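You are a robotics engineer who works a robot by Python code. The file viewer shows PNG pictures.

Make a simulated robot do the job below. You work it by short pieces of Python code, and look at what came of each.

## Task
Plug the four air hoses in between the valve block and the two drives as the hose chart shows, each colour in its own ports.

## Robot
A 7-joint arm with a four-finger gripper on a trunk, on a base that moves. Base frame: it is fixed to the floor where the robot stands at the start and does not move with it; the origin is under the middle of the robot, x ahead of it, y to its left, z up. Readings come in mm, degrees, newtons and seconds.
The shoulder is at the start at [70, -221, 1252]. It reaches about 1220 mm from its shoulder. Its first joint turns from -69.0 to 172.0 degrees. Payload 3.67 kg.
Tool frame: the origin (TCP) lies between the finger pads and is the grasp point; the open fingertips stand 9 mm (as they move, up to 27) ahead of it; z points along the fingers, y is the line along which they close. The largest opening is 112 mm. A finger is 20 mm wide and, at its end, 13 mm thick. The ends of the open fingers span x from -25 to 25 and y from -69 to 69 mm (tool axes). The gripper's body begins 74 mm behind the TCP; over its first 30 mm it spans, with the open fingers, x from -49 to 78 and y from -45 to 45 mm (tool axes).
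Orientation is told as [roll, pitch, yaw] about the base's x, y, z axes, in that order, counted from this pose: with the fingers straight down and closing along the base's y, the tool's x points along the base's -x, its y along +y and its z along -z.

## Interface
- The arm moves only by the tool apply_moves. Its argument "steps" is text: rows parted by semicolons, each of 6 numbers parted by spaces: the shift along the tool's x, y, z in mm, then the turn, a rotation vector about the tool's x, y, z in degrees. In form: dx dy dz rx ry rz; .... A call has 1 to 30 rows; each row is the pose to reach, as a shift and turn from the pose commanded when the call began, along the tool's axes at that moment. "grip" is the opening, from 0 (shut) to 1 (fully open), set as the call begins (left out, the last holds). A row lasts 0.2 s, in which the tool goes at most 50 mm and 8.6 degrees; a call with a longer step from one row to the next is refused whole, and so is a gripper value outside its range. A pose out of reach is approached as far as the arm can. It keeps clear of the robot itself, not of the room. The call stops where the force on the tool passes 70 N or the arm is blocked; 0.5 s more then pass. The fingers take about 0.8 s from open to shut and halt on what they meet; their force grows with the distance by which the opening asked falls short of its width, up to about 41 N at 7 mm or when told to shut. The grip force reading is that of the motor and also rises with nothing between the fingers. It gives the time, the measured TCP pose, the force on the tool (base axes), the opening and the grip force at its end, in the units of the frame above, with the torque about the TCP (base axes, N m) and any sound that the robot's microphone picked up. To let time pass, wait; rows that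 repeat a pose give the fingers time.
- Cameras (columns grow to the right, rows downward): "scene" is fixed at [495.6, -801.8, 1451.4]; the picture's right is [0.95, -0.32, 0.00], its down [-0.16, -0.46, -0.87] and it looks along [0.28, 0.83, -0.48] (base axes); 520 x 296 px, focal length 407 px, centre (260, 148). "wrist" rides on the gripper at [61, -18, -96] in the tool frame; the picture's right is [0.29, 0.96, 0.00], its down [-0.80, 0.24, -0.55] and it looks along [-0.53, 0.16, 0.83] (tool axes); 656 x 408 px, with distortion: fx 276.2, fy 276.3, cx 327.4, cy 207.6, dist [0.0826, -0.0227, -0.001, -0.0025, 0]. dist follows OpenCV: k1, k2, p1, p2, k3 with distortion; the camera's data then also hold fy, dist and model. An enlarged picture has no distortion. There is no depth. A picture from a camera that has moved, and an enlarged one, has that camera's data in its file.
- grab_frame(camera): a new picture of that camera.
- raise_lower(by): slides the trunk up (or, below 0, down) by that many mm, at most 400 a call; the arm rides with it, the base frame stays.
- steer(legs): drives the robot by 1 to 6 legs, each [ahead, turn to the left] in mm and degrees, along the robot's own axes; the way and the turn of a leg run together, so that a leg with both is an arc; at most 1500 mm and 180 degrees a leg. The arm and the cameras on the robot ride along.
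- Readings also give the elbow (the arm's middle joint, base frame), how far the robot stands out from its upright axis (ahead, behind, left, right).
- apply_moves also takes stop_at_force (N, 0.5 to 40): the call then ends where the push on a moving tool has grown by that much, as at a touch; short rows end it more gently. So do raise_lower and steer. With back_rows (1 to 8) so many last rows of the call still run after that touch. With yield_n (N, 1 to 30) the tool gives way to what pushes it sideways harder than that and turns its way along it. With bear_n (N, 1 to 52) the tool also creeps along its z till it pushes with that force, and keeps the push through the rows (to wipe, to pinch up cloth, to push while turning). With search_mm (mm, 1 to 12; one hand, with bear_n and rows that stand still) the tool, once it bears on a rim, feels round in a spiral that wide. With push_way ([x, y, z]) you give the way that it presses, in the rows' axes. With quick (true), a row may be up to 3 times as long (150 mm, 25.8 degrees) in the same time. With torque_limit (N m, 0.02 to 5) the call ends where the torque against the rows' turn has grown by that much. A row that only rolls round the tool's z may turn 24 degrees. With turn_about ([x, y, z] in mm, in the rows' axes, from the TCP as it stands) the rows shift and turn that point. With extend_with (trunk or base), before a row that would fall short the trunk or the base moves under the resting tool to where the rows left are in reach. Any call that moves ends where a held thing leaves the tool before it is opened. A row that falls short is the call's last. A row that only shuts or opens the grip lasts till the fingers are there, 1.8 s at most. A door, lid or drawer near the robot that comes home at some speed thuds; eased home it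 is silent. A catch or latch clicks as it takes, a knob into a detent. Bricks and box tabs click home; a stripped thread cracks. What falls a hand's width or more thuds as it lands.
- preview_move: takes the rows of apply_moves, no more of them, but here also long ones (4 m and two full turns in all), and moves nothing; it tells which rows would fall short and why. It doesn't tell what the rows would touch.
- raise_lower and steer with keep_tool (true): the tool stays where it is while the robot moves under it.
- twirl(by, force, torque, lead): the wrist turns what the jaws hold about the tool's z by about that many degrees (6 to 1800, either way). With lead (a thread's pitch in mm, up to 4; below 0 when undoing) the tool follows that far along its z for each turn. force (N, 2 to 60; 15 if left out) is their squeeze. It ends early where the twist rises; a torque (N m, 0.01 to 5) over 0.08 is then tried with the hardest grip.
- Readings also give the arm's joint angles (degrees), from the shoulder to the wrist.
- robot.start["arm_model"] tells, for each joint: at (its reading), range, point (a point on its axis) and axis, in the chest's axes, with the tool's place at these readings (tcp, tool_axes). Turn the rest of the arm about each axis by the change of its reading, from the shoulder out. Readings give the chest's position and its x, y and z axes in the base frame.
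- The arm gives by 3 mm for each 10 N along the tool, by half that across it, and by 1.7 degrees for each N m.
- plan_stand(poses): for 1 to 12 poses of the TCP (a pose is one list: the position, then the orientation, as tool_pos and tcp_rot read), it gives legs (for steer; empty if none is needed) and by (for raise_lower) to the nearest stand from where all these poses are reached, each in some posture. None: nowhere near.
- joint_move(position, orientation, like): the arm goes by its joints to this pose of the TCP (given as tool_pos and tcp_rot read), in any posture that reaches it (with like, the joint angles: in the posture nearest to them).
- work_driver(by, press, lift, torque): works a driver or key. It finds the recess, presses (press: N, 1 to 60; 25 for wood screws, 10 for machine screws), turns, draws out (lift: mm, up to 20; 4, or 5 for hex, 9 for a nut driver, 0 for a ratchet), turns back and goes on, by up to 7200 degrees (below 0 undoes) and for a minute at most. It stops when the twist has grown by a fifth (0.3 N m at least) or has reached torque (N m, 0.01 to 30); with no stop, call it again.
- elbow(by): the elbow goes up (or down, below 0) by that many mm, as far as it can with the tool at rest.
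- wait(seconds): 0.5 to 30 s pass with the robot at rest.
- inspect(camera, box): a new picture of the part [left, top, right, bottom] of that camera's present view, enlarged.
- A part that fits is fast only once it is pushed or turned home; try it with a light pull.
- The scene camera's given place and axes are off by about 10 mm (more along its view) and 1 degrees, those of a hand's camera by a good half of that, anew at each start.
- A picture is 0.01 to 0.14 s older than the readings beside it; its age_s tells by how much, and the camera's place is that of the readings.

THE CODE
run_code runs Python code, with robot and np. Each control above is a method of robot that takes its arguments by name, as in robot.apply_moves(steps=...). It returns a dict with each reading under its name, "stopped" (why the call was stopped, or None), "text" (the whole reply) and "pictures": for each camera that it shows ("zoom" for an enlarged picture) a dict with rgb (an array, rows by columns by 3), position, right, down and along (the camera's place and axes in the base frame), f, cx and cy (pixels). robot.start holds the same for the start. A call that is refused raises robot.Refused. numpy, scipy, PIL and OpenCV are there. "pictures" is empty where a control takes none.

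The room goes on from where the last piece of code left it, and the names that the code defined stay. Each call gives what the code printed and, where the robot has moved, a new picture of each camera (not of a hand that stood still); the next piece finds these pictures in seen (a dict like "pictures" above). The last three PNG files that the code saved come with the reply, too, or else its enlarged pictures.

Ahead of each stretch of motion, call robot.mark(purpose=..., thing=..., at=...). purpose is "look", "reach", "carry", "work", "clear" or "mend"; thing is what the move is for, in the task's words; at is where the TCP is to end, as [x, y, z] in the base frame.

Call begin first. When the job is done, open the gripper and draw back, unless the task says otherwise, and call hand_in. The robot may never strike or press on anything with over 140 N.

Request:
begin()

```text
The code runs in /workdir/runs/start0.
time: 0.0
tool_pos: [446.4, 283.0, 1197.2]
tcp_rot: [0.0, 0.0, -0.1]
ft_force: [-0.2, 0.4, -0.4]
moment: [0.01, 0.02, 0.03]
width: 111.9
grip_force: 0.1
joint angles: [119.6, -0.1, 85.3, 107.5, 117.4, 77.5, -76.6]
elbow: [524.4, -183.4, 1505.6]
trunk travel left (down, up): [-700.0, 140.0]
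robot x, y, heading: [-1.3, -3.2, -0.3]
stands out: [613.0, 280.0, 361.0, 300.0]
chest position: [0.0, 0.1, 1251.2]
chest axes: [[1.0, 0.0, -0.0002], [0.0, 1.0, 0.0001], [0.0002, -0.0001, 1.0]]
at 0 s; pictures: scene, wrist
```

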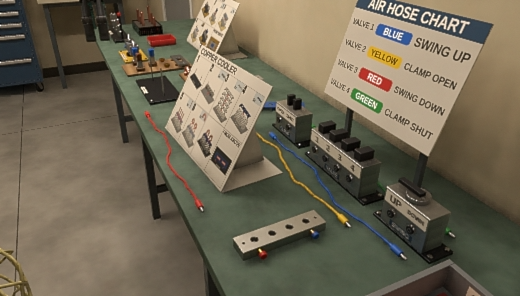

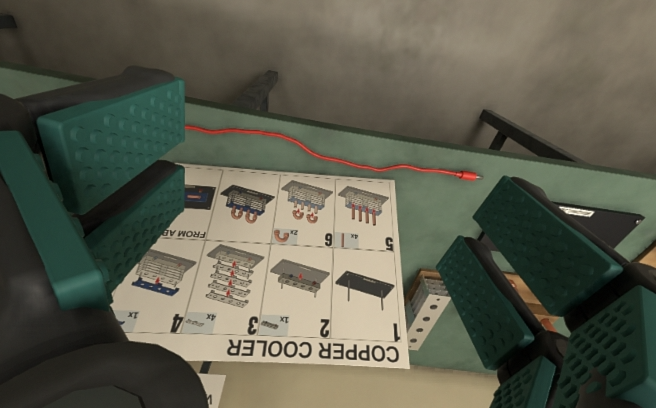

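```python
import numpy as np
from PIL import Image
print({k:(v if k not in('pictures','text') else None) for k,v in robot.start.items()})
for k,p in robot.start['pictures'].items():
    print(k,{a:b for a,b in p.items() if a!='rgb'})
def save(p,name,scale=1):
    im=Image.fromarray(p['rgb'])
    if scale!=1: im=im.resize((int(im.width*scale),int(im.height*scale)),Image.LANCZOS)
    im.save(name)
r=robot.inspect(camera='scene',box=[260,70,480,270])
print(r['text']); z1=r['pictures']['zoom']; print(z1['rgb'].shape,{a:b for a,b in z1.items() if a!='rgb'})
save(z1,'a.png')
r=robot.inspect(camera='scene',box=[310,0,510,130]); save(r['pictures']['zoom'],'b.png')
r=robot.inspect(camera='scene',box=[120,90,340,280]); save(r['pictures']['zoom'],'c.png')
```

```text
{'stopped': None, 'text': None, 'time': 0.0, 'tool_pos': [446.4, 283.0, 1197.2], 'tcp_rot': [0.0, 0.0, -0.1], 'ft_force': [-0.2, 0.4, -0.4], 'moment': [0.01, 0.02, 0.03], 'width': 111.9, 'grip_force': 0.1, 'joint angles': [119.6, -0.1, 85.3, 107.5, 117.4, 77.5, -76.6], 'elbow': [524.4, -183.4, 1505.6], 'trunk travel left (down, up)': [-700.0, 140.0], 'robot x, y, heading': [-1.3, -3.2, -0.3], 'stands out': [613.0, 280.0, 361.0, 300.0], 'chest position': [0.0, 0.1, 1251.2], 'chest axes': [[1.0, 0.0, -0.0002], [0.0, 1.0, 0.0001], [0.0002, -0.0001, 1.0]], 'pictures': None, 'arm_model': {'at': [119.59, -0.12, 85.33, 107.48, 117.36, 77.45, -76.62], 'range': [[-66.0, 170.0], [-23.0, 147.0], [-147.0, 147.0], [2.0, 144.0], [-164.0, 164.0], [-115.0, 115.0], [-172.0, 172.0]], 'point': [[69.8, -136.1, 0.1], [69.8, -221.4, 0.1], [205.4, -221.0, 77.2], [523.3, -183.8, 254.4], [519.6, -26.9, 237.4], [446.3, 283.2, 166.6], [446.3, 283.2, 111.6]], 'axis': [[0.0, -1.0, 0.0001], [0.494, -0.0001, -0.8695], [0.8695, 0.0022, 0.494], [-0.4925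, 0.0816, 0.8665], [-0.2246, 0.95, -0.2171], [-0.9731, -0.2303, -0.001], [0.0009, 0.0004, -1.0]], 'slides': [False, False, False, False, False, False, False], 'tcp': [446.5, 283.3, -54.9], 'tool_axes': [[-1.0, 0.0011, -0.0009], [0.0011, 1.0, 0.0004], [0.0009, 0.0004, -1.0]]}}
scene {'position': array([ 495.6, -801.8, 1451.4]), 'right': array([ 0.9464, -0.3231,  0.    ]), 'down': array([-0.1567, -0.459 , -0.8745]), 'along': array([ 0.2826,  0.8276, -0.485 ]), 'f': 406.6, 'cx': 260.0, 'cy': 148.0, 'age_s': 0.039}
wrist {'position': array([ 386.6,  263.6, 1292.1]), 'right': array([-2.875e-01,  9.578e-01, -3.000e-04]), 'down': array([0.7968, 0.2393, 0.5547]), 'along': array([ 0.5314,  0.1592, -0.832 ]), 'f': 276.2, 'cx': 327.4, 'cy': 207.6, 'fy': 276.3, 'dist': array([ 0.0826, -0.0227, -0.001 , -0.0025,  0.    ]), 'model': 'radial', 'age_s': 0.053}
1.48 times; it has an f, cx and cy of its own
(296, 520, 3) {'position': array([ 495.6, -801.8, 1451.4]), 'right': array([ 0.9464, -0.3231,  0.    ]), 'down': array([-0.1567, -0.459 , -0.8745]), 'along': array([ 0.2826,  0.8276, -0.485 ]), 'f': 601.8, 'cx': 135.2, 'cy': 115.4, 'age_s': 0.039}
at 0 s; pictures: a.png, b.png, c.png
```

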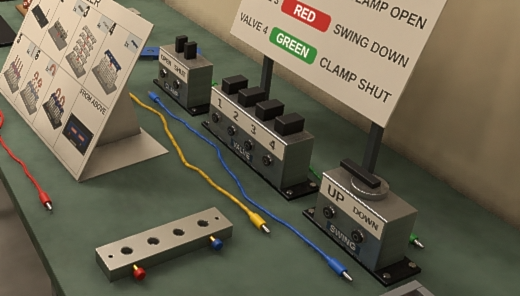

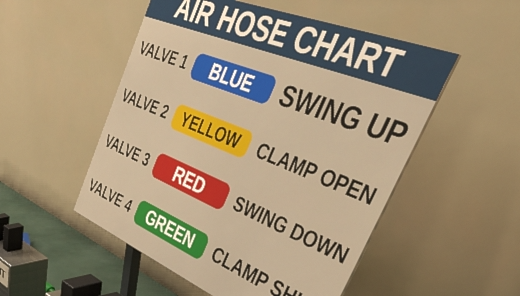

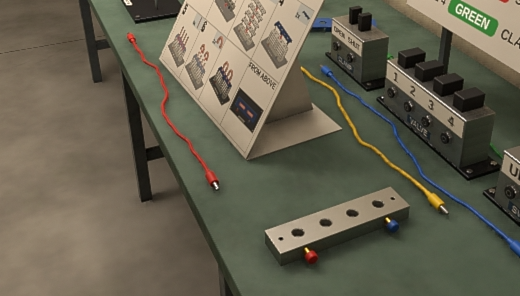

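```python
def zoom(cam,box):
    return robot.inspect(camera=cam,box=list(box))['pictures']['zoom']
def mosaic(cam,boxes,name,cols=2,scale=1.5):
    ps=[zoom(cam,b) for b in boxes]
    h,w=ps[0]['rgb'].shape[:2]
    rows=(len(ps)+cols-1)//cols
    M=np.zeros((h*rows,w*cols,3),np.uint8)
    for i,p in enumerate(ps):
        M[(i//cols)*h:(i//cols+1)*h,(i%cols)*w:(i%cols+1)*w]=p['rgb']
    im=Image.fromarray(M); im=im.resize((int(im.width*scale),int(im.height*scale)),Image.LANCZOS); im.save(name)
    return ps
def bx(cx,cy,w=87,asp=296/520): return [cx-w/2,cy-w*asp/2,cx+w/2,cy+w*asp/2]
A=mosaic('scene',[bx(285,120),bx(340,160,120),bx(415,220,120),bx(440,245)],'a.png')
B=mosaic('scene',[bx(255,135),bx(345,215),bx(205,200),bx(160,120)],'b.png')
C=mosaic('scene',[bx(380,185),bx(300,130),bx(430,260,180),bx(160,70,180)],'c.png')
```

```text
Traceback (most recent call last):
  File "code2", line 16, in <module>
    C=mosaic('scene',[bx(380,185),bx(300,130),bx(430,260,180),bx(160,70,180)],'c.png')
  File "code2", line 5, in mosaic
    ps=[zoom(cam,b) for b in boxes]
        ~~~~^^^^^^^
  File "code2", line 3, in zoom
    return robot.inspect(camera=cam,box=list(box))['pictures']['zoom']
           ~~~~~~~~~~~~~^^^^^^^^^^^^^^^^^^^^^^^^^^
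Refused: 311.2307692307692 is not a number from 0 to 296
at 0 s; pictures: a.png, b.png
```

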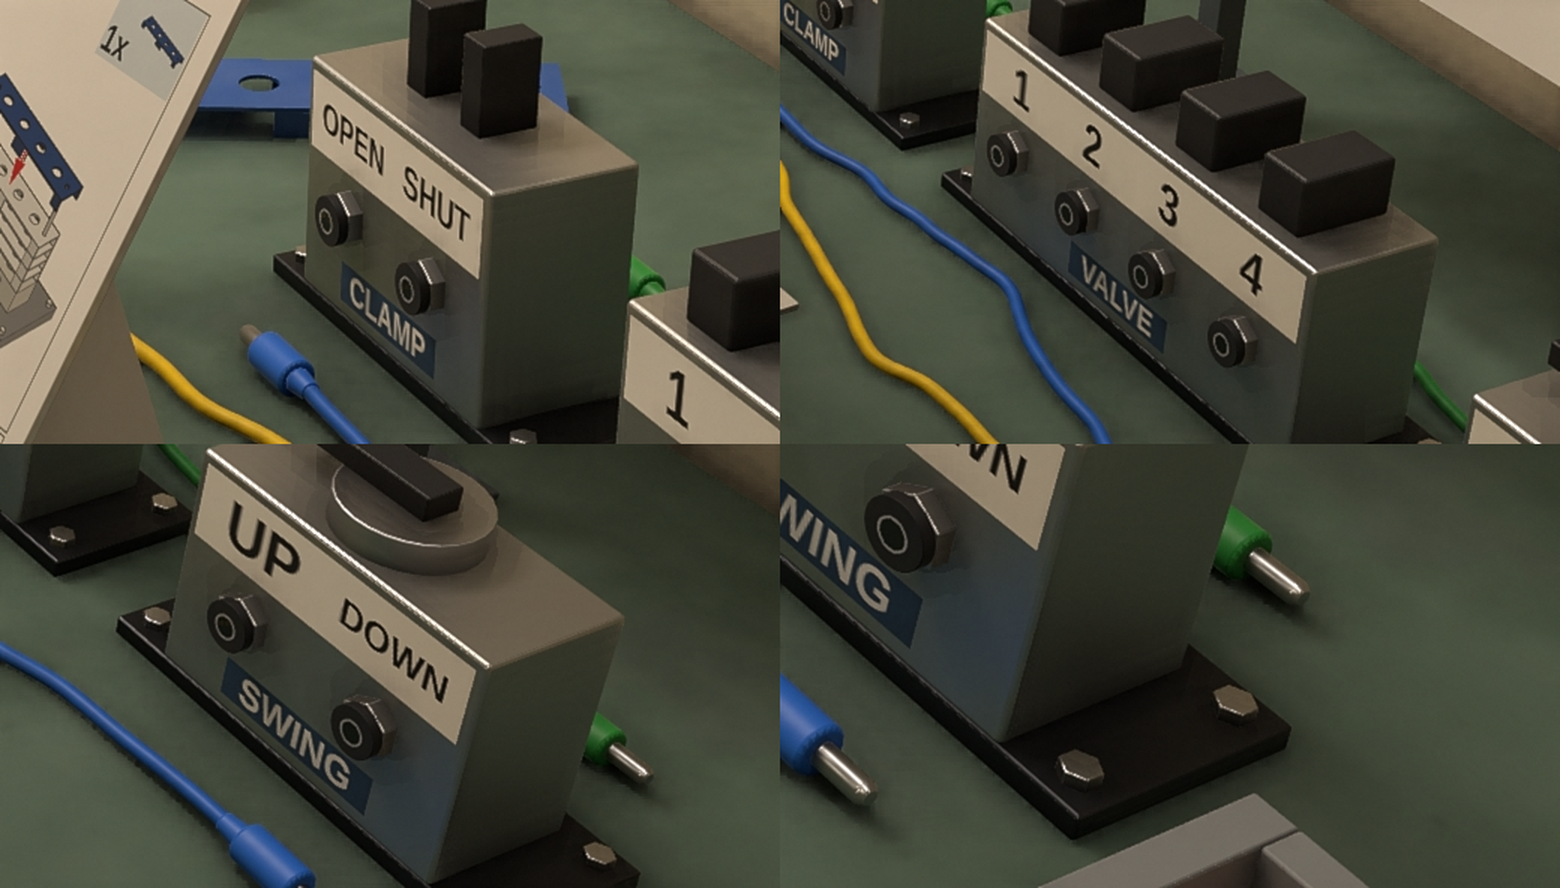

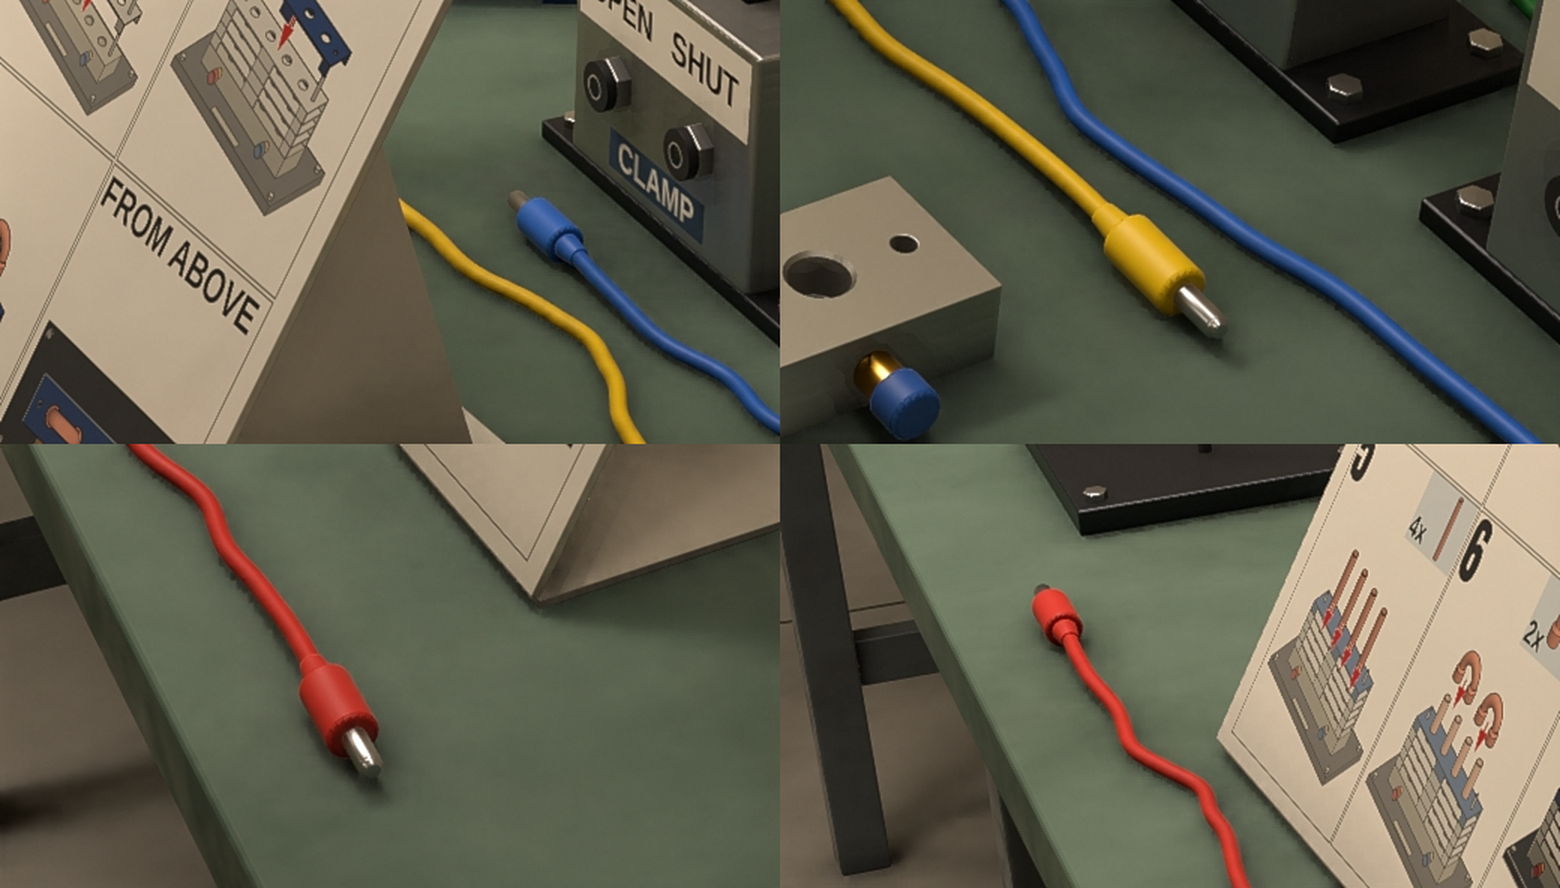

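```python
import cv2
def ray(p,u,v):
    if 'dist' in p and p.get('dist') is not None:
        K=np.array([[p['f'],0,p['cx']],[0,p.get('fy',p['f']),p['cy']],[0,0,1.]])
        x,y=cv2.undistortPoints(np.array([[[u,v]]],float),K,np.array(p['dist'],float))[0,0]
    else:
        x,y=(u-p['cx'])/p['f'],(v-p['cy'])/p['f']
    d=np.array(p['along'])+x*np.array(p['right'])+y*np.array(p['down'])
    return np.array(p['position'],float),d/np.linalg.norm(d)
def onz(p,u,v,z):
    o,d=ray(p,u,v); return o+d*(z-o[2])/d[2]
def tri(rs):
    A=np.zeros((3,3));b=np.zeros(3)
    for o,d in rs:
        M=np.eye(3)-np.outer(d,d);A+=M;b+=M@o
    X=np.linalg.solve(A,b)
    return X,[float(np.linalg.norm(np.cross(X-o,d))) for o,d in rs]
def proj(p,X):
    X=np.array(X,float)-p['position']; c=np.array([X@p['right'],X@p['down'],X@p['along']])
    if p.get('dist') is not None:
        K=np.array([[p['f'],0,p['cx']],[0,p.get('fy',p['f']),p['cy']],[0,0,1.]])
        return cv2.projectPoints(c[None],np.zeros(3),np.zeros(3),K,np.array(p['dist'],float))[0].ravel()
    return np.array([p['cx']+p['f']*c[0]/c[2],p['cy']+p['f']*c[1]/c[2]])
def bx(cx,cy,w=87,cam='scene'):
    W,H=(520,296) if cam=='scene' else (656,408)
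    h=w*H/W
    cx=min(max(cx,w/2),W-w/2); cy=min(max(cy,h/2),H-h/2)
    return [cx-w/2,cy-h/2,cx+w/2,cy+h/2]
np.set_printoptions(precision=2,suppress=True,linewidth=160)
W=mosaic('wrist',[bx(450,180,110,'wrist'),bx(420,320,160,'wrist'),bx(540,260,220,'wrist'),bx(220,360,160,'wrist')],'a.png',scale=1)
C=mosaic('scene',[bx(380,185),bx(230,70,120),bx(430,260,180),bx(160,70,180)],'c.png')
print(W[0]['rgb'].shape)
```

```text
(412, 656, 3)
at 0 s; pictures: a.png, c.png
```

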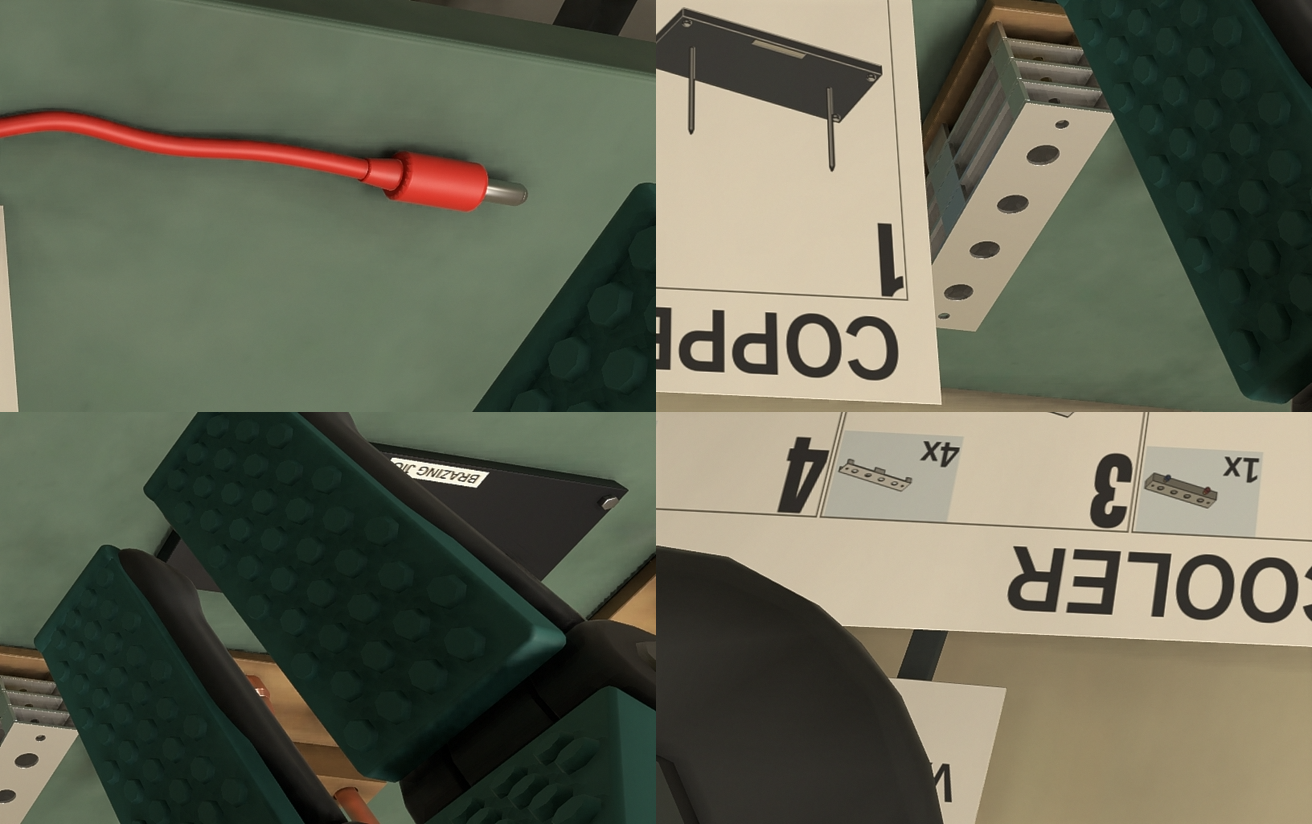

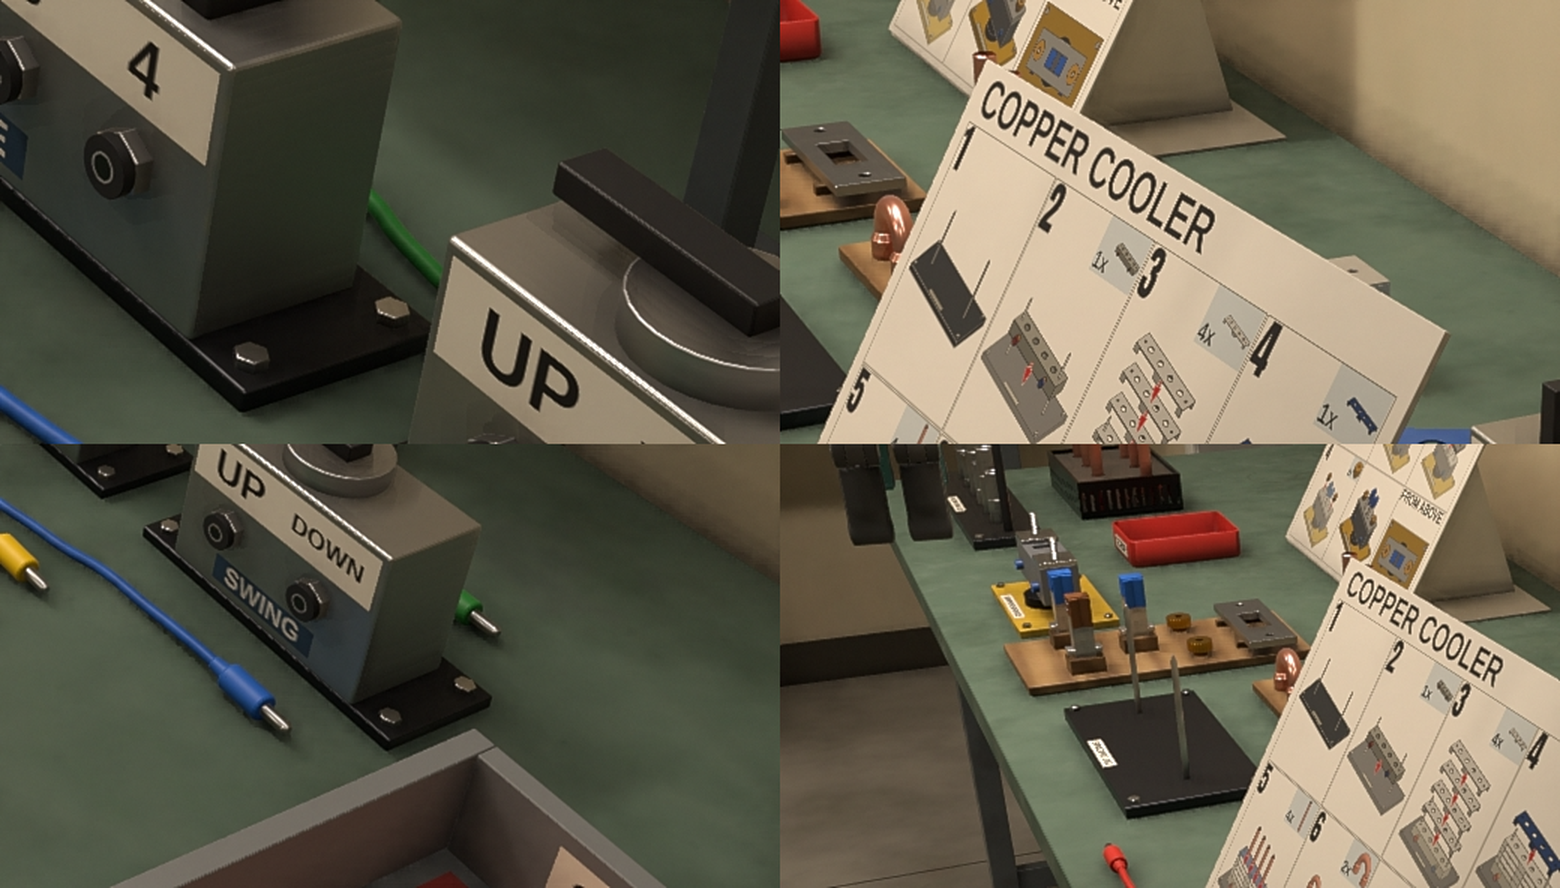

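```python
def mp(ps,X,Y,scale=1.5,cols=2):
    h,w=ps[0]['rgb'].shape[:2]
    X/=scale;Y/=scale
    i=int(Y//h)*cols+int(X//w)
    return ps[i],X%w,Y%h
for n,a,b in [('redtip',(526,195),mp(B,1043,589)),('signTL',(941,404),mp(C,985,60)),('signBL',(3,207),mp(B,1217,738)),('jig',(628,490),mp(C,1066,706))]:
    print(n,tri([ray(*mp(W,*a,scale=1)),ray(*b)]))
print({a:b for a,b in W[0].items() if a!='rgb'})
```

```text
redtip (array([534.05, 589.59, 859.11]), [7.081061219136922, 7.081061219136711])
signTL (array([ 734.25,  484.18, 1101.57]), [8.00062082399756, 8.000620823997764])
signBL (array([584.29, 448.27, 850.99]), [6.329754783225659, 6.3297547832256305])
jig (array([521.58, 885.6 , 879.56]), [9.768270732062156, 9.768270732062023])
{'position': array([ 386.6,  263.6, 1292.1]), 'right': array([-0.29,  0.96, -0.  ]), 'down': array([0.8 , 0.24, 0.55]), 'along': array([ 0.53,  0.16, -0.83]), 'f': 1675.7, 'cx': -401.7, 'cy': 371.7, 'age_s': 0.053}
at 0 s; pictures: none, as the robot has not moved
```

```python
ZT=850
pts={'red near tip':(mp(B,375,772),8),'red near body':(mp(B,338,708),8),'red far tip':(mp(B,1043,589),8),'red far body':(mp(B,1057,614),8),
'yel near tip':(mp(B,1220,332),8),'yel near body':(mp(B,1153,262),8),'blue far tip':(mp(B,513,196),8),'blue far body':(mp(B,547,227),8),
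'blue near tip':(mp(C,288,730),8),'blue near body':(mp(C,246,691),8),'green near tip':(mp(A,1305,595),8),'green far body':(mp(A,640,275),8),
'yel hidden':(mp(B,402,210),4),
'swing plate FR':(mp(A,1075,838),0),'swing plate BR':(mp(A,1290,748),0),'swing plate FL':(mp(A,118,630),0),
'valve plate FR':(mp(C,243,411),0),'valve plate BR':(mp(C,432,340),0),'valve plate FL':(mp(A,942,187),0),
'clamp plate FL':(mp(A,274,272),0),'clamp plate FR':(mp(A,903,150),0),
'swing block FR':(mp(A,1003,742),6),'swing block BR':(mp(A,1183,665),6),'valve block FR':(mp(C,190,337),6),'valve block BR':(mp(C,355,288),6),'clamp block FR':(mp(A,478,428),6),
'sign BR':(mp(B,540,605),0),'sign BL':(mp(B,1217,738),0),'edge1':(mp(B,248,886),0),'edge2':(mp(B,10,444),0),'edge3':(mp(B,1040,886),0)}
for k,(a,h) in pts.items(): print(k,onz(*a,ZT+h))
S=robot.start['pictures']['scene']
for k,uv,h in [('sign back R',(283,171),0),('bar FL',(243,261),0),('bar FR',(326,232),0),('bar top FL',(242,250),22),('bar top BL',(233,237),22),('bar top BR',(315,210),22),('bar top FR',(326,221),22),('bin corner',(450,259),60),('wall',(500,232),0),('wall2',(280,70),0)]:
    print(k,onz(S,*uv,ZT+h))
save(S,'a.png',3)
```

```text
red near tip [615.84 -38.4  858.  ]
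red near body [612.18  -7.96 858.  ]
red far tip [540.77 599.84 858.  ]
red far body [543.8  573.09 858.  ]
yel near tip [ 914.64 -198.79  858.  ]
yel near body [ 912.29 -169.19  858.  ]
blue far tip [902.47 302.11 858.  ]
blue far body [905.58 275.2  858.  ]
blue near tip [ 970.73 -322.57  858.  ]
blue near body [ 967.7  -294.39  858.  ]
green near tip [1111.59 -300.08  858.  ]
green far body [1057.52  297.44  858.  ]
yel hidden [863.43 311.96 854.  ]
swing plate FR [1012.81 -342.07  850.  ]
swing plate BR [1078.88 -334.66  850.  ]
swing plate FL [ 993.86 -167.08  850.  ]
valve plate FR [ 989.82 -131.66  850.  ]
valve plate BR [1056.98 -120.31  850.  ]
valve plate FL [958.82 143.31 850.  ]
clamp plate FL [935.18 359.35 850.  ]
clamp plate FR [955.93 180.94 850.  ]
swing block FR [1012.04 -316.44  856.  ]
swing block BR [1068.85 -308.88  856.  ]
valve block FR [ 988.93 -104.31  856.  ]
valve block BR [1045.1   -98.85  856.  ]
clamp block FR [954.56 209.49 856.  ]
sign BR [677.61  31.84 850.  ]
sign BL [590.49 457.13 850.  ]
edge1 [577.22 -63.6  850.  ]
edge2 [545.74 165.69 850.  ]
edge3 [517.46 359.7  850.  ]
sign back R [863.86  79.66 850.  ]
bar FL [ 660.38 -212.37  850.  ]
bar FR [ 860.46 -187.15  850.  ]
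bar top FL [ 661.26 -203.99  872.  ]
bar top BL [ 654.46 -160.58  872.  ]
bar top BR [ 857.97 -132.86  872.  ]
bar top FR [ 863.89 -176.61  872.  ]
bin corner [1005.83 -389.38  910.  ]
wall [1226.36 -312.07  850.  ]
wall2 [1176.57  903.89  850.  ]
at 0 s; pictures: a.png
```

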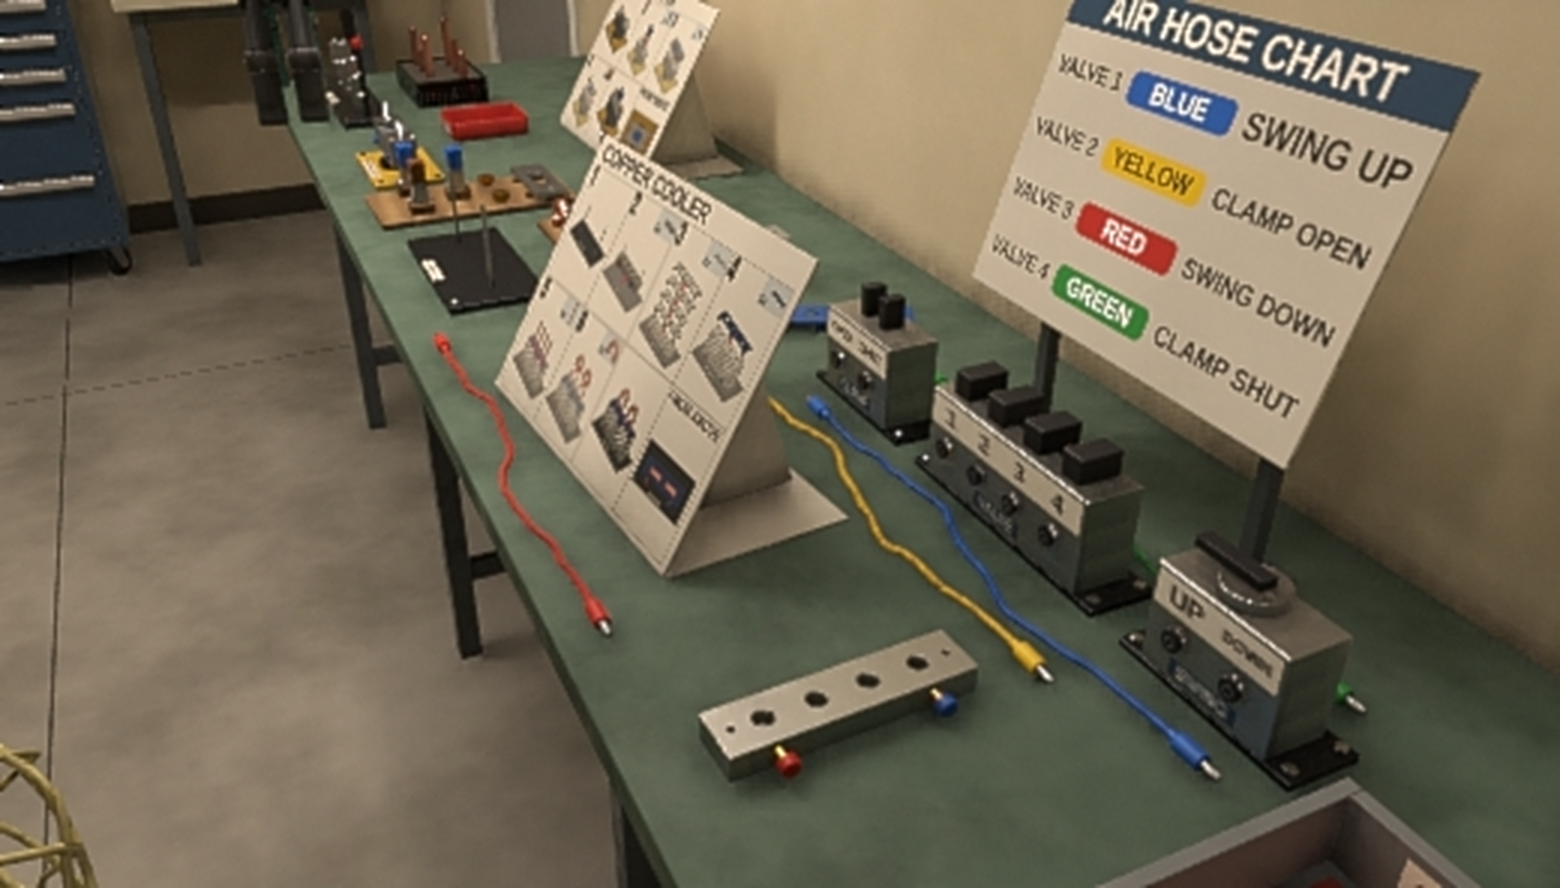

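```python
def onplane(p,u,v,P0,n):
    o,d=ray(p,u,v); return o+d*((np.array(P0)-o)@n)/(d@n)
th=np.radians(6.3); N=np.array([np.cos(th),np.sin(th),0]); L=np.array([-np.sin(th),np.cos(th),0])
Fs=onz(*mp(A,1003,742),856);Fv=onz(*mp(C,190,337),856);Fc=onz(*mp(A,478,428),856)
print('face offs',Fs@N,Fv@N,Fc@N)
print('tops',onplane(*mp(A,490,668),Fs,N),onplane(*mp(A,1313,275),Fv,N),onplane(*mp(A,492,195),Fc,N),onplane(*mp(A,314,58),Fc,N),onplane(*mp(A,987,20),Fv,N),onplane(*mp(A,207,447),Fs,N))
for k,a,F in [('CO',mp(A,328,220),Fc),('CS',mp(A,408,289),Fc),('V1',mp(A,996,155),Fv),('V2',mp(A,1066,213),Fv),('V3',mp(A,1140,275),Fv),('V4',mp(A,1220,344),Fv),('SU',mp(A,225,626),Fs),('SD',mp(A,350,730),Fs)]:
    X=onplane(*a,F-12*N,N); print(k,X,X@N,X@L)
print('chart BL',tri([ray(*mp(W,1005,688,scale=1)),ray(S,974/3,276/3)]))
cBL=tri([ray(*mp(W,1005,688,scale=1)),ray(S,974/3,276/3)])[0]
print('chart BR',onz(S,1283/3,468/3,cBL[2]))
print('sign TR',onz(S,817/3,260/3,1101))
for uv in [(470,655),(376,428)]: print('leg',onz(S,uv[0]/3,uv[1]/3,0))
print('solenoid',onplane(*mp(A,1303,182),Fv+12*N,N), 'clamp jaw',onplane(*mp(A,480,40),Fc+20*N,N))
print('sign support',onz(S,790/3,482/3,852),onz(S,797/3,472/3,852))
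D=mosaic('scene',[bx(265,150),bx(340,110),bx(415,175),bx(470,270,100)],'a.png')
```

```text
face offs 971.2012835694962 971.5073343026146 971.7866746069944
tops [1012.16 -317.58  943.43] [ 988.98 -104.76  942.56] [954.78 207.56 944.97] [940.56 336.3  945.38] [964.13 120.33 944.85] [ 998.24 -191.46  944.93]
CO [932.62 298.87 898.78] 959.7866746069944 194.72746532230522
CS [939.21 239.24 897.95] 959.7866746069946 134.73555147277224
V1 [955.77  86.69 897.29] 959.5073343026147 -18.713418549322952
V2 [961.77  32.33 897.55] 959.5073343026145 -73.40395836718973
V3 [967.64 -20.83 897.51] 959.5073343026147 -126.88977734148469
V4 [973.51 -73.99 896.65] 959.5073343026147 -180.3740572619333
SU [ 990.03 -226.44  897.02] 959.2012835694961 -333.71341623789425
SD [ 996.45 -284.65  897.25] 959.2012835694964 -392.27290723579205
chart BL (array([1057.63,  240.4 ,  991.45]), [7.60497600105943, 7.604976001059503])
chart BR [1109.03 -174.12  991.45]
sign TR [ 828.     78.49 1101.  ]
leg [ 529.76 1092.24    0.  ]
leg [ 407.34 2081.3     0.  ]
solenoid [998.05 -77.61 965.26] clamp jaw [969.56 255.9  979.62]
sign support [829.65 146.78 852.  ] [842.36 162.51 852.  ]
at 0 s; pictures: a.png
```

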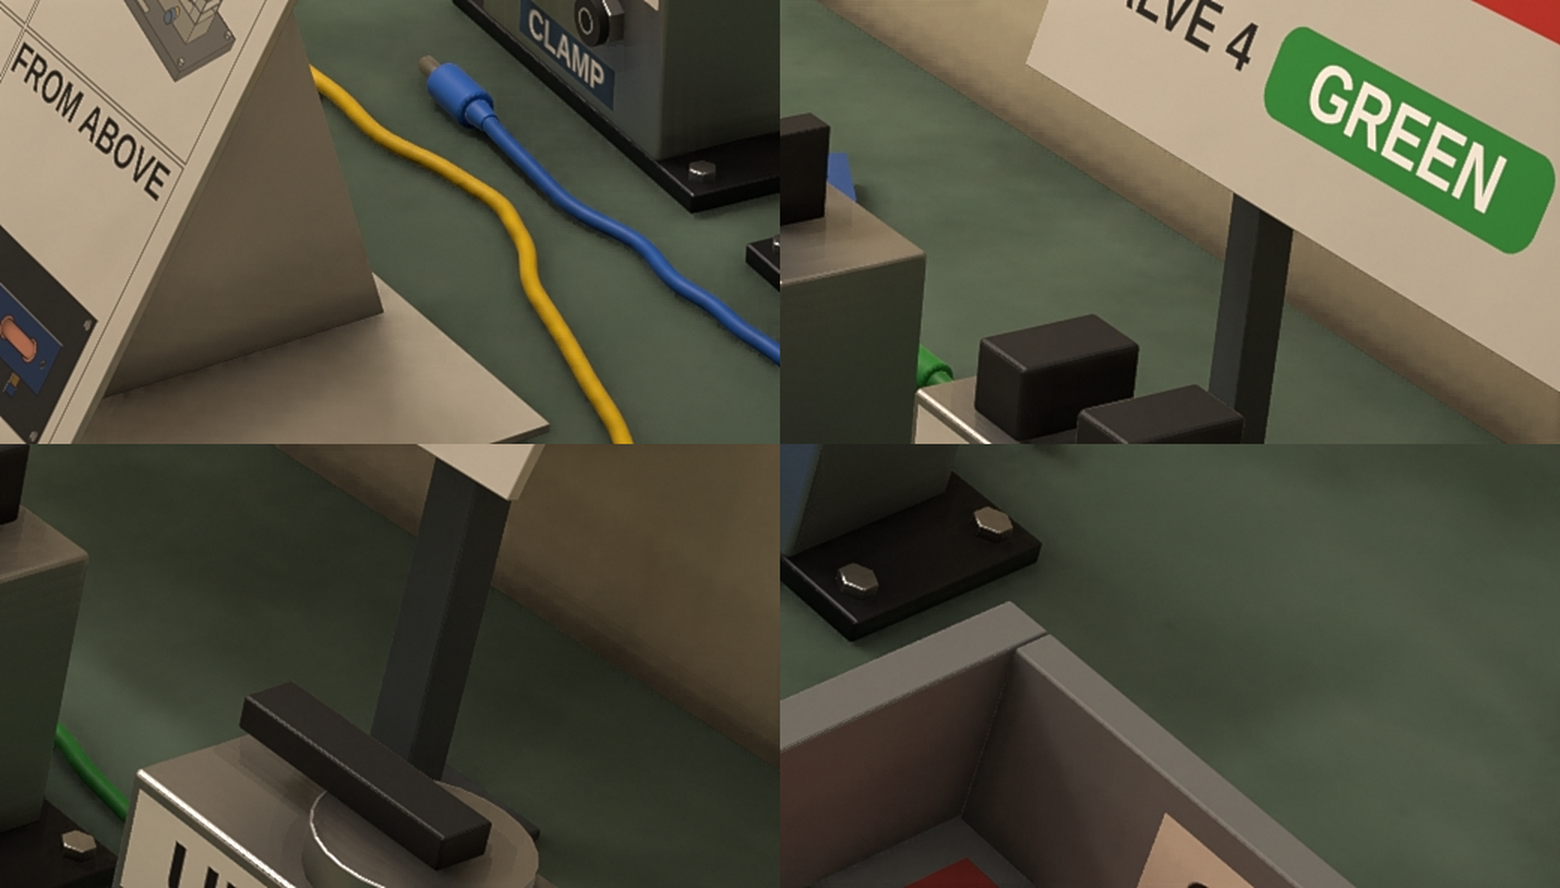

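```python
from scipy.spatial.transform import Rotation as Rot
from scipy.optimize import least_squares
AM=robot.start['arm_model']
q0=np.array(AM['at']);PT=np.array(AM['point']);AX=np.array(AM['axis']);AX/=np.linalg.norm(AX,axis=1)[:,None];RG=np.array(AM['range'])
def fk(q):
    R=np.eye(3);t=np.zeros(3);pts=[]
    for i in range(7):
        pts.append(R@PT[i]+t)
        Ri=Rot.from_rotvec(AX[i]*np.radians(q[i]-q0[i])).as_matrix()
        t=t+R@(PT[i]-Ri@PT[i]);R=R@Ri
    return R@np.array(AM['tcp'])+t,R@np.array(AM['tool_axes']).T,pts
R0=np.diag([-1.,1,-1])
def rpy2R(r): return Rot.from_euler('xyz',r,degrees=True).as_matrix()@R0
def R2rpy(R): return Rot.from_matrix(R@R0.T).as_euler('xyz',degrees=True)
def Rz(a): return Rot.from_euler('z',a,degrees=True).as_matrix()
def NL(n,l,z): return n*N+l*L+np.array([0,0,z])
def toNL(X): X=np.array(X); return np.array([X@N,X@L,X[2]])
def ik(p,R,base,zc,qs,w=0.02):
    Rb=Rz(base[2]);pc=Rb.T@(p-np.array([base[0],base[1],zc]));Rc=Rb.T@R
    def f(q):
        a,b,_=fk(q)
        return np.r_[a-pc,300*Rot.from_matrix(b@Rc.T).as_rotvec(),w*(q-qs)]
    s=least_squares(f,np.clip(qs,RG[:,0]+1,RG[:,1]-1),bounds=(RG[:,0],RG[:,1]))
    a,b,pts=fk(s.x)
    return s.x,np.linalg.norm(f(s.x)[:6]),[Rb@x+np.array([base[0],base[1],zc]) for x in pts]
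def segd(a,b,c,d):
    t=np.linspace(0,1,60)[:,None];P=a+(b-a)*t;Q=c+(d-c)*t
    return np.min(np.linalg.norm(P[:,None]-Q[None],axis=2))
sTL=np.array([734,484,1101.]);sTR=np.array([828,78,1101.])
poses={'blueN':(NL(929,-385,880),96),'SU':(NL(905,-334,917),6),'yelN':(NL(888,-253,880),96),'V2':(NL(905,-73,917),6),'blueF':(NL(930,160,880),-84),'V1':(NL(905,-19,917),6),'yelF':(NL(890,290,880),-84),'CO':(NL(905,195,917),6),'greenN':(NL(1072,-377,880),96),'high':(NL(1000,-450,1500),96),'redN':(np.array([612,7,880.]),96)}
for base,zc in [((200,40,20),1251),((200,40,20),1391),((160,40,25),1351)]:
    print(base,zc)
    q=q0.copy()
    for k,(p,y) in poses.items():
        q,e,pts=ik(p,rpy2R([0,0,y]),base,zc,q)
        print('  ',k,q.round(0),round(e,1),'elbow',pts[3].round(0),'fore-sign',round(segd(pts[3],pts[5],sTL,sTR)))
print(robot.plan_stand(poses=[list(map(float,p))+[0,0,y] for p,y in poses.values()])['text'])
```

```text
(200, 40, 20) 1251
   blueN [ 128.   17.  -27.  107.   31.  -23. -134.] 0.0 elbow [ 782. -160. 1530.] fore-sign 357
   SU [126.   0. -35. 113.  59. -33. -64.] 0.0 elbow [ 762.  -17. 1532.] fore-sign 296
   yelN [ 131.   12.  -17.  117.   20.  -14. -115.] 0.0 elbow [ 762. -116. 1558.] fore-sign 242
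   V2 [130. -17. -17. 115.  55. -29. -36.] 0.0 elbow [ 674.  126. 1548.] fore-sign 100
   blueF [126. -23.  -0.  98.  29. -29.  97.] 0.0 elbow [ 655.  186. 1505.] fore-sign 99
   V1 [132.   4.   5. 113. -19. -21.  32.] 0.0 elbow [ 735.  -35. 1575.] fore-sign 83
   yelF [125. -23.  13.  91.   3. -31. 128.] 0.0 elbow [ 654.  194. 1496.] fore-sign 80
   CO [126.  -3.  24. 100. -34. -33.  60.] 0.0 elbow [ 743.   42. 1526.] fore-sign 104
   greenN [122.  51.  17.  85. -58. -49. -67.] 0.0 elbow [ 763. -411. 1402.] fore-sign 426
   high [ 165.   46.   18.   69.  -49. -102.  -80.] 0.0 elbow [ 590. -442. 1599.] fore-sign 729
   redN [ 116.   38.   33.  144. -108.  -50.   25.] 30.0 elbow [ 815. -294. 1408.] fore-sign 190
(200, 40, 20) 1391
   blueN [ 114.   22.  -20.  100.   36.  -16. -139.] 0.0 elbow [ 834. -188. 1555.] fore-sign 369
   SU [115.   9. -26. 107.  67. -22. -71.] 0.0 elbow [ 823.  -72. 1578.] fore-sign 317
   yelN [ 116.   17.  -11.  109.   24.   -6. -119.] 0.0 elbow [ 829. -135. 1576.] fore-sign 245
   V2 [117. -10. -12. 109.  62. -18. -43.] 0.0 elbow [ 757.   99. 1590.] fore-sign 102
   blueF [112. -23.  -3.  91.  31. -22.  95.] 0.1 elbow [ 704.  202. 1534.] fore-sign 106
   V1 [118.   2.   3. 107. -19. -12.  33.] 0.0 elbow [ 793.    8. 1602.] fore-sign 83
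   yelF [110. -23.  11.  84.  -5. -25. 134.] 0.0 elbow [ 701.  210. 1523.] fore-sign 86
   CO [113.  -5.  21.  94. -43. -26.  66.] 0.0 elbow [ 783.   77. 1558.] fore-sign 104
   greenN [105.  50.  25.  77. -60. -42. -68.] 0.0 elbow [ 799. -388. 1447.] fore-sign 427
   high [165.  55.  16.  83. -56. -92. -73.] 0.0 elbow [ 591. -498. 1681.] fore-sign 769
   redN [  87.   47.   44.  139. -131.  -62.   27.] 0.0 elbow [ 816. -355. 1345.] fore-sign 224
(160, 40, 25) 1351
   blueN [ 118.   25.  -25.   98.   34.  -21. -137.] 0.0 elbow [ 802. -167. 1539.] fore-sign 361
   SU [117.  11. -33. 106.  63. -28. -66.] 0.0 elbow [ 788.  -41. 1554.] fore-sign 307
   yelN [ 121.   20.  -16.  108.   21.  -11. -118.] 0.0 elbow [ 791. -121. 1567.] fore-sign 244
   V2 [119.  -7. -18. 108.  58. -23. -40.] 0.0 elbow [ 719.  115. 1573.] fore-sign 102
   blueF [113. -23. -13.  91.  46. -29.  83.] 0.0 elbow [ 648.  239. 1507.] fore-sign 100
   V1 [122.   5.  -2. 107.  -4. -15.  17.] 0.0 elbow [ 753.   20. 1593.] fore-sign 83
   yelF [114. -23.   1.  85.  17. -28. 115.] 0.0 elbow [ 641.  245. 1510.] fore-sign 81
   CO [117.  -4.  13.  94. -23. -25.  49.] 0.0 elbow [ 732.  107. 1558.] fore-sign 104
   greenN [111.  51.  15.  75. -50. -42. -75.] 0.0 elbow [ 779. -355. 1440.] fore-sign 419
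   high [169.  47.   1.  74. -46. -90. -82.] 0.0 elbow [ 572. -429. 1695.] fore-sign 759
   redN [  99.   52.   37.  140. -125.  -58.   25.] 0.0 elbow [ 791. -346. 1376.] fore-sign 226
legs: [[0.0, 14.0], [309.2, 0.0], [0.0, -14.0]]
by: 100.0
at 0 s; pictures: scene, wrist
```

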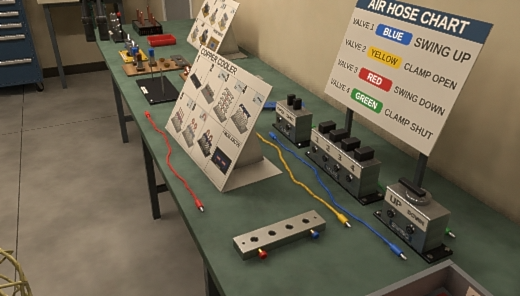

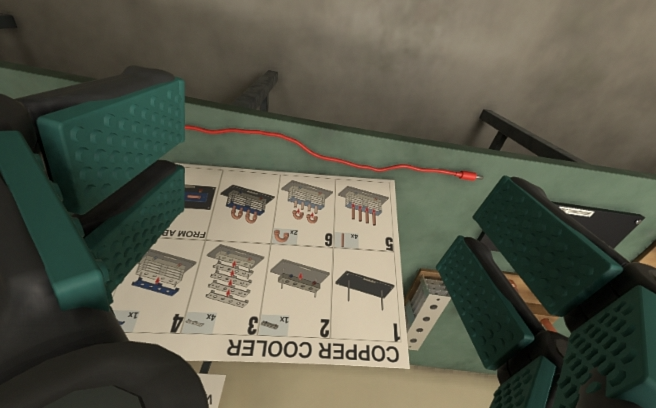

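```python
base=(135.6,30,25);zc=1251
qs=np.array([130,15,-10,105,15,-45,-30.])
for k,(p,y) in poses.items():
    q,e,pts=ik(p,rpy2R([0,0,y]),base,zc,np.r_[qs[:6],-(y-25)])
    print('  ',k,q.round(0),round(e,1),'elbow',pts[3].round(0),'fore-sign',round(segd(pts[3],pts[5],sTL,sTR)))
for P1,y in [(np.array([800,-260,1180.]),20),(np.array([800,-260,1220.]),20)]:
    q1,e,pts=ik(P1,rpy2R([0,0,y]),base,zc,np.array([150,20,-10,110,15,-60,-30.]))
    print(q1,e,pts[3])
    for t in np.linspace(0,1,11):
        a,b,pp=fk(q0+(q1-q0)*t); a=Rz(25)@a+np.array([135.6,30,zc]); w=Rz(25)@pp[5]+np.array([135.6,30,zc])
        print(round(t,1),a.round(0),(Rz(25)@b[:,2]),round(segd(a,w,sTL,sTR)))
```

```text
blueN [ 132.   32.  -21.   99.   -8.  -26. -101.] 0.0 elbow [ 726. -253. 1518.] fore-sign 374
   SU [136.  27. -21. 106.  -7. -24.  -8.] 0.0 elbow [ 705. -219. 1560.] fore-sign 330
   yelN [132.  21. -16. 110.  -4. -19. -93.] 0.0 elbow [ 723. -160. 1545.] fore-sign 245
   V2 [131.   6.  -7. 108.   3. -23.   7.] 0.0 elbow [ 691.  -24. 1566.] fore-sign 102
   blueF [123. -11.   0.  92.  11. -31. 109.] 0.0 elbow [ 659.  138. 1495.] fore-sign 98
   V1 [131.   2.  -5. 106.   5. -24.  10.] 0.0 elbow [ 681.   15. 1561.] fore-sign 83
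   yelF [122. -21.   3.  86.  14. -35. 117.] 0.0 elbow [ 604.  212. 1475.] fore-sign 75
   CO [127. -14.   2.  94.  12. -33.  22.] 0.0 elbow [ 626.  153. 1524.] fore-sign 101
   greenN [ 120.   30.  -14.   75.   -3.  -40. -102.] 0.0 elbow [ 771. -218. 1444.] fore-sign 375
   high [ 158.   23.  -28.   59.   -8.  -91. -106.] 0.0 elbow [ 572. -248. 1678.] fore-sign 697
   redN [133.   1.   1. 144.   7.  11. -79.] 0.0 elbow [ 664.   19. 1580.] fore-sign 226
[166.31   8.78 -37.8  122.98   2.45 -40.92 -35.48] 0.0036506201173044516 [ 470.07 -170.13 1740.33]
0.0 [ 421.  475. 1196.] [ 0.  0. -1.] 328
0.1 [ 509.  495. 1142.] [ 0.18  0.13 -0.98] 229
0.2 [ 606.  491. 1109.] [ 0.33  0.24 -0.91] 129
0.3 [ 700.  465. 1095.] [ 0.43  0.32 -0.84] 38
0.4 [ 783.  414. 1094.] [ 0.49  0.37 -0.79] 22
0.5 [ 850.  341. 1100.] [ 0.49  0.39 -0.78] 64
0.6 [ 896.  245. 1110.] [ 0.47  0.37 -0.81] 92
0.7 [ 918.  129. 1124.] [ 0.41  0.3  -0.86] 98
0.8 [ 911.    1. 1140.] [ 0.32  0.2  -0.93] 120
0.9 [ 872. -133. 1159.] [ 0.18  0.09 -0.98] 223
1.0 [ 800. -260. 1180.] [-0.  0. -1.] 348
[169.14   7.13 -38.04 121.28   1.61 -45.84 -34.71] 0.003277859107124819 [ 442.13 -167.   1749.76]
0.0 [ 421.  475. 1196.] [ 0.  0. -1.] 328
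0.1 [ 508.  498. 1144.] [ 0.18  0.14 -0.97] 230
0.2 [ 605.  498. 1115.] [ 0.33  0.26 -0.91] 130
0.3 [ 699.  474. 1105.] [ 0.43  0.35 -0.83] 36
0.4 [ 783.  426. 1108.] [ 0.48  0.4  -0.78] 32
0.5 [ 850.  354. 1119.] [ 0.49  0.42 -0.77] 78
0.6 [ 897.  258. 1134.] [ 0.46  0.4  -0.8 ] 108
0.7 [ 920.  141. 1152.] [ 0.4   0.33 -0.86] 116
0.8 [ 913.    9. 1173.] [ 0.31  0.22 -0.92] 131
0.9 [ 874. -129. 1196.] [ 0.18  0.1  -0.98] 232
1.0 [ 800. -260. 1220.] [-0.  0. -1.] 359
at 0 s; pictures: none, as the robot has not moved
```

```python
for base,zc in [((87,19,25),1381),((97,17,20),1351)]:
    print(base,zc)
    for k,(p,y) in poses.items():
        q,e,pts=ik(p,rpy2R([0,0,y]),base,zc,np.r_[qs[:6],-(y-25)])
        print('  ',k,q.round(0),round(e,1),'elbow',pts[3].round(0),'fore-sign',round(segd(pts[3],pts[5],sTL,sTR)))
    for P1,y in [(np.array([790,-230,1200.]),10)]:
        q1,e,pts=ik(P1,rpy2R([0,0,y]),base,zc,np.array([140,25,-10,110,0,-40,-10.]))
        print(q1,e,pts[3])
        for t in np.linspace(0,1,11):
            o=np.array([base[0],base[1],zc]);Rb=Rz(base[2])
            a,b,pp=fk(q0+(q1-q0)*t); a=Rb@a+o; w=Rb@pp[5]+o
            print(round(t,1),a.round(0),(Rb@b[:,2]),round(segd(a,w,sTL,sTR)))
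```

```text
(87, 19, 25) 1381
   blueN [ 114.   34.  -12.   85.   -5.  -25. -102.] 0.0 elbow [ 735. -252. 1523.] fore-sign 374
   SU [119.  30. -13.  94.  -5. -22.  -8.] 0.0 elbow [ 725. -220. 1571.] fore-sign 330
   yelN [115.  24. -10.  96.  -3. -17. -94.] 0.0 elbow [ 737. -159. 1550.] fore-sign 245
   V2 [116.   8.  -5.  95.   4. -21.   6.] 0.0 elbow [ 709.  -18. 1575.] fore-sign 102
   blueF [107. -10.  -3.  77.  11. -31. 109.] 0.0 elbow [ 660.  140. 1497.] fore-sign 98
   V1 [115.   3.  -4.  94.   6. -22.   9.] 0.0 elbow [ 697.   22. 1570.] fore-sign 83
   yelF [105. -20.  -2.  70.  13. -35. 117.] 0.0 elbow [ 604.  213. 1475.] fore-sign 75
   CO [111. -13.  -1.  80.  12. -31.  21.] 0.0 elbow [ 633.  160. 1531.] fore-sign 102
   greenN [ 101.   31.   -8.   57.    3.  -42. -104.] 0.0 elbow [ 760. -208. 1431.] fore-sign 367
   high [ 151.   25.  -27.   64.   -6.  -80. -105.] 0.0 elbow [ 572. -256. 1773.] fore-sign 747
   redN [116.   3.   0. 130.   6.  14. -79.] 0.0 elbow [ 693.   28. 1576.] fore-sign 224
[156.67  17.41 -28.49 121.53  -6.04 -29.95 -12.65] 0.0027313473043885685 [ 519.4  -213.55 1819.31]
0.0 [ 372.  464. 1326.] [ 0.  0. -1.] 427
0.1 [ 466.  484. 1276.] [ 0.18  0.14 -0.97] 320
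0.2 [ 564.  481. 1244.] [ 0.33  0.25 -0.91] 222
0.3 [ 657.  457. 1227.] [ 0.44  0.33 -0.84] 150
0.4 [ 737.  411. 1219.] [ 0.49  0.39 -0.78] 118
0.5 [ 802.  345. 1213.] [ 0.49  0.42 -0.76] 117
0.6 [ 847.  258. 1207.] [ 0.46  0.41 -0.78] 121
0.7 [ 871.  152. 1200.] [ 0.4   0.36 -0.84] 115
0.8 [ 871.   31. 1195.] [ 0.3   0.26 -0.91] 114
0.9 [ 844.  -99. 1194.] [ 0.17  0.14 -0.98] 201
1.0 [ 790. -230. 1200.] [-0.  0. -1.] 326
(97, 17, 20) 1351
   blueN [ 116.   28.  -10.   87.   -5.  -26. -101.] 0.0 elbow [ 724. -256. 1517.] fore-sign 374
   SU [121.  24. -11.  95.  -5. -24.  -7.] 0.0 elbow [ 711. -224. 1564.] fore-sign 330
   yelN [117.  18.  -8.  97.  -3. -19. -93.] 0.0 elbow [ 722. -163. 1545.] fore-sign 245
   V2 [118.   2.  -3.  95.   4. -23.   7.] 0.0 elbow [ 692.  -25. 1566.] fore-sign 102
   blueF [109. -15.  -0.  76.  10. -33. 110.] 0.0 elbow [ 647.  128. 1484.] fore-sign 95
   V1 [118.  -2.  -2.  93.   6. -24.  10.] 0.0 elbow [ 680.   14. 1561.] fore-sign 83
   yelF [108. -23.   4.  69.   6. -37. 122.] 0.0 elbow [ 606.  185. 1463.] fore-sign 74
   CO [114. -18.   1.  79.  11. -34.  22.] 0.0 elbow [ 619.  147. 1517.] fore-sign 100
   greenN [ 103.   25.   -7.   59.    2.  -44. -103.] 0.0 elbow [ 752. -215. 1424.] fore-sign 368
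   high [ 149.   21.  -22.   60.   -5.  -83. -105.] 0.0 elbow [ 569. -260. 1743.] fore-sign 736
   redN [120.  -3.   3. 131.   7.  11. -79.] 0.0 elbow [ 668.   20. 1579.] fore-sign 226
[157.53  13.89 -22.52 120.63  -6.08 -33.51 -10.99] 0.0023216727136107142 [ 494.85 -220.94 1801.7 ]
0.0 [ 420.  436. 1296.] [ 0.  0. -1.] 373
0.1 [ 508.  452. 1250.] [ 0.18  0.14 -0.97] 272
0.2 [ 599.  449. 1222.] [ 0.34  0.25 -0.91] 185
0.3 [ 683.  426. 1208.] [ 0.44  0.34 -0.83] 124
0.4 [ 754.  384. 1201.] [ 0.49  0.4  -0.77] 100
0.5 [ 810.  322. 1197.] [ 0.49  0.44 -0.75] 103
0.6 [ 848.  241. 1193.] [ 0.46  0.43 -0.78] 108
0.7 [ 868.  142. 1189.] [ 0.39  0.38 -0.84] 102
0.8 [ 866.   26. 1186.] [ 0.29  0.29 -0.91] 107
0.9 [ 840. -101. 1189.] [ 0.16  0.15 -0.97] 200
1.0 [ 790. -230. 1200.] [-0.  0. -1.] 326
at 0 s; pictures: none, as the robot has not moved
```

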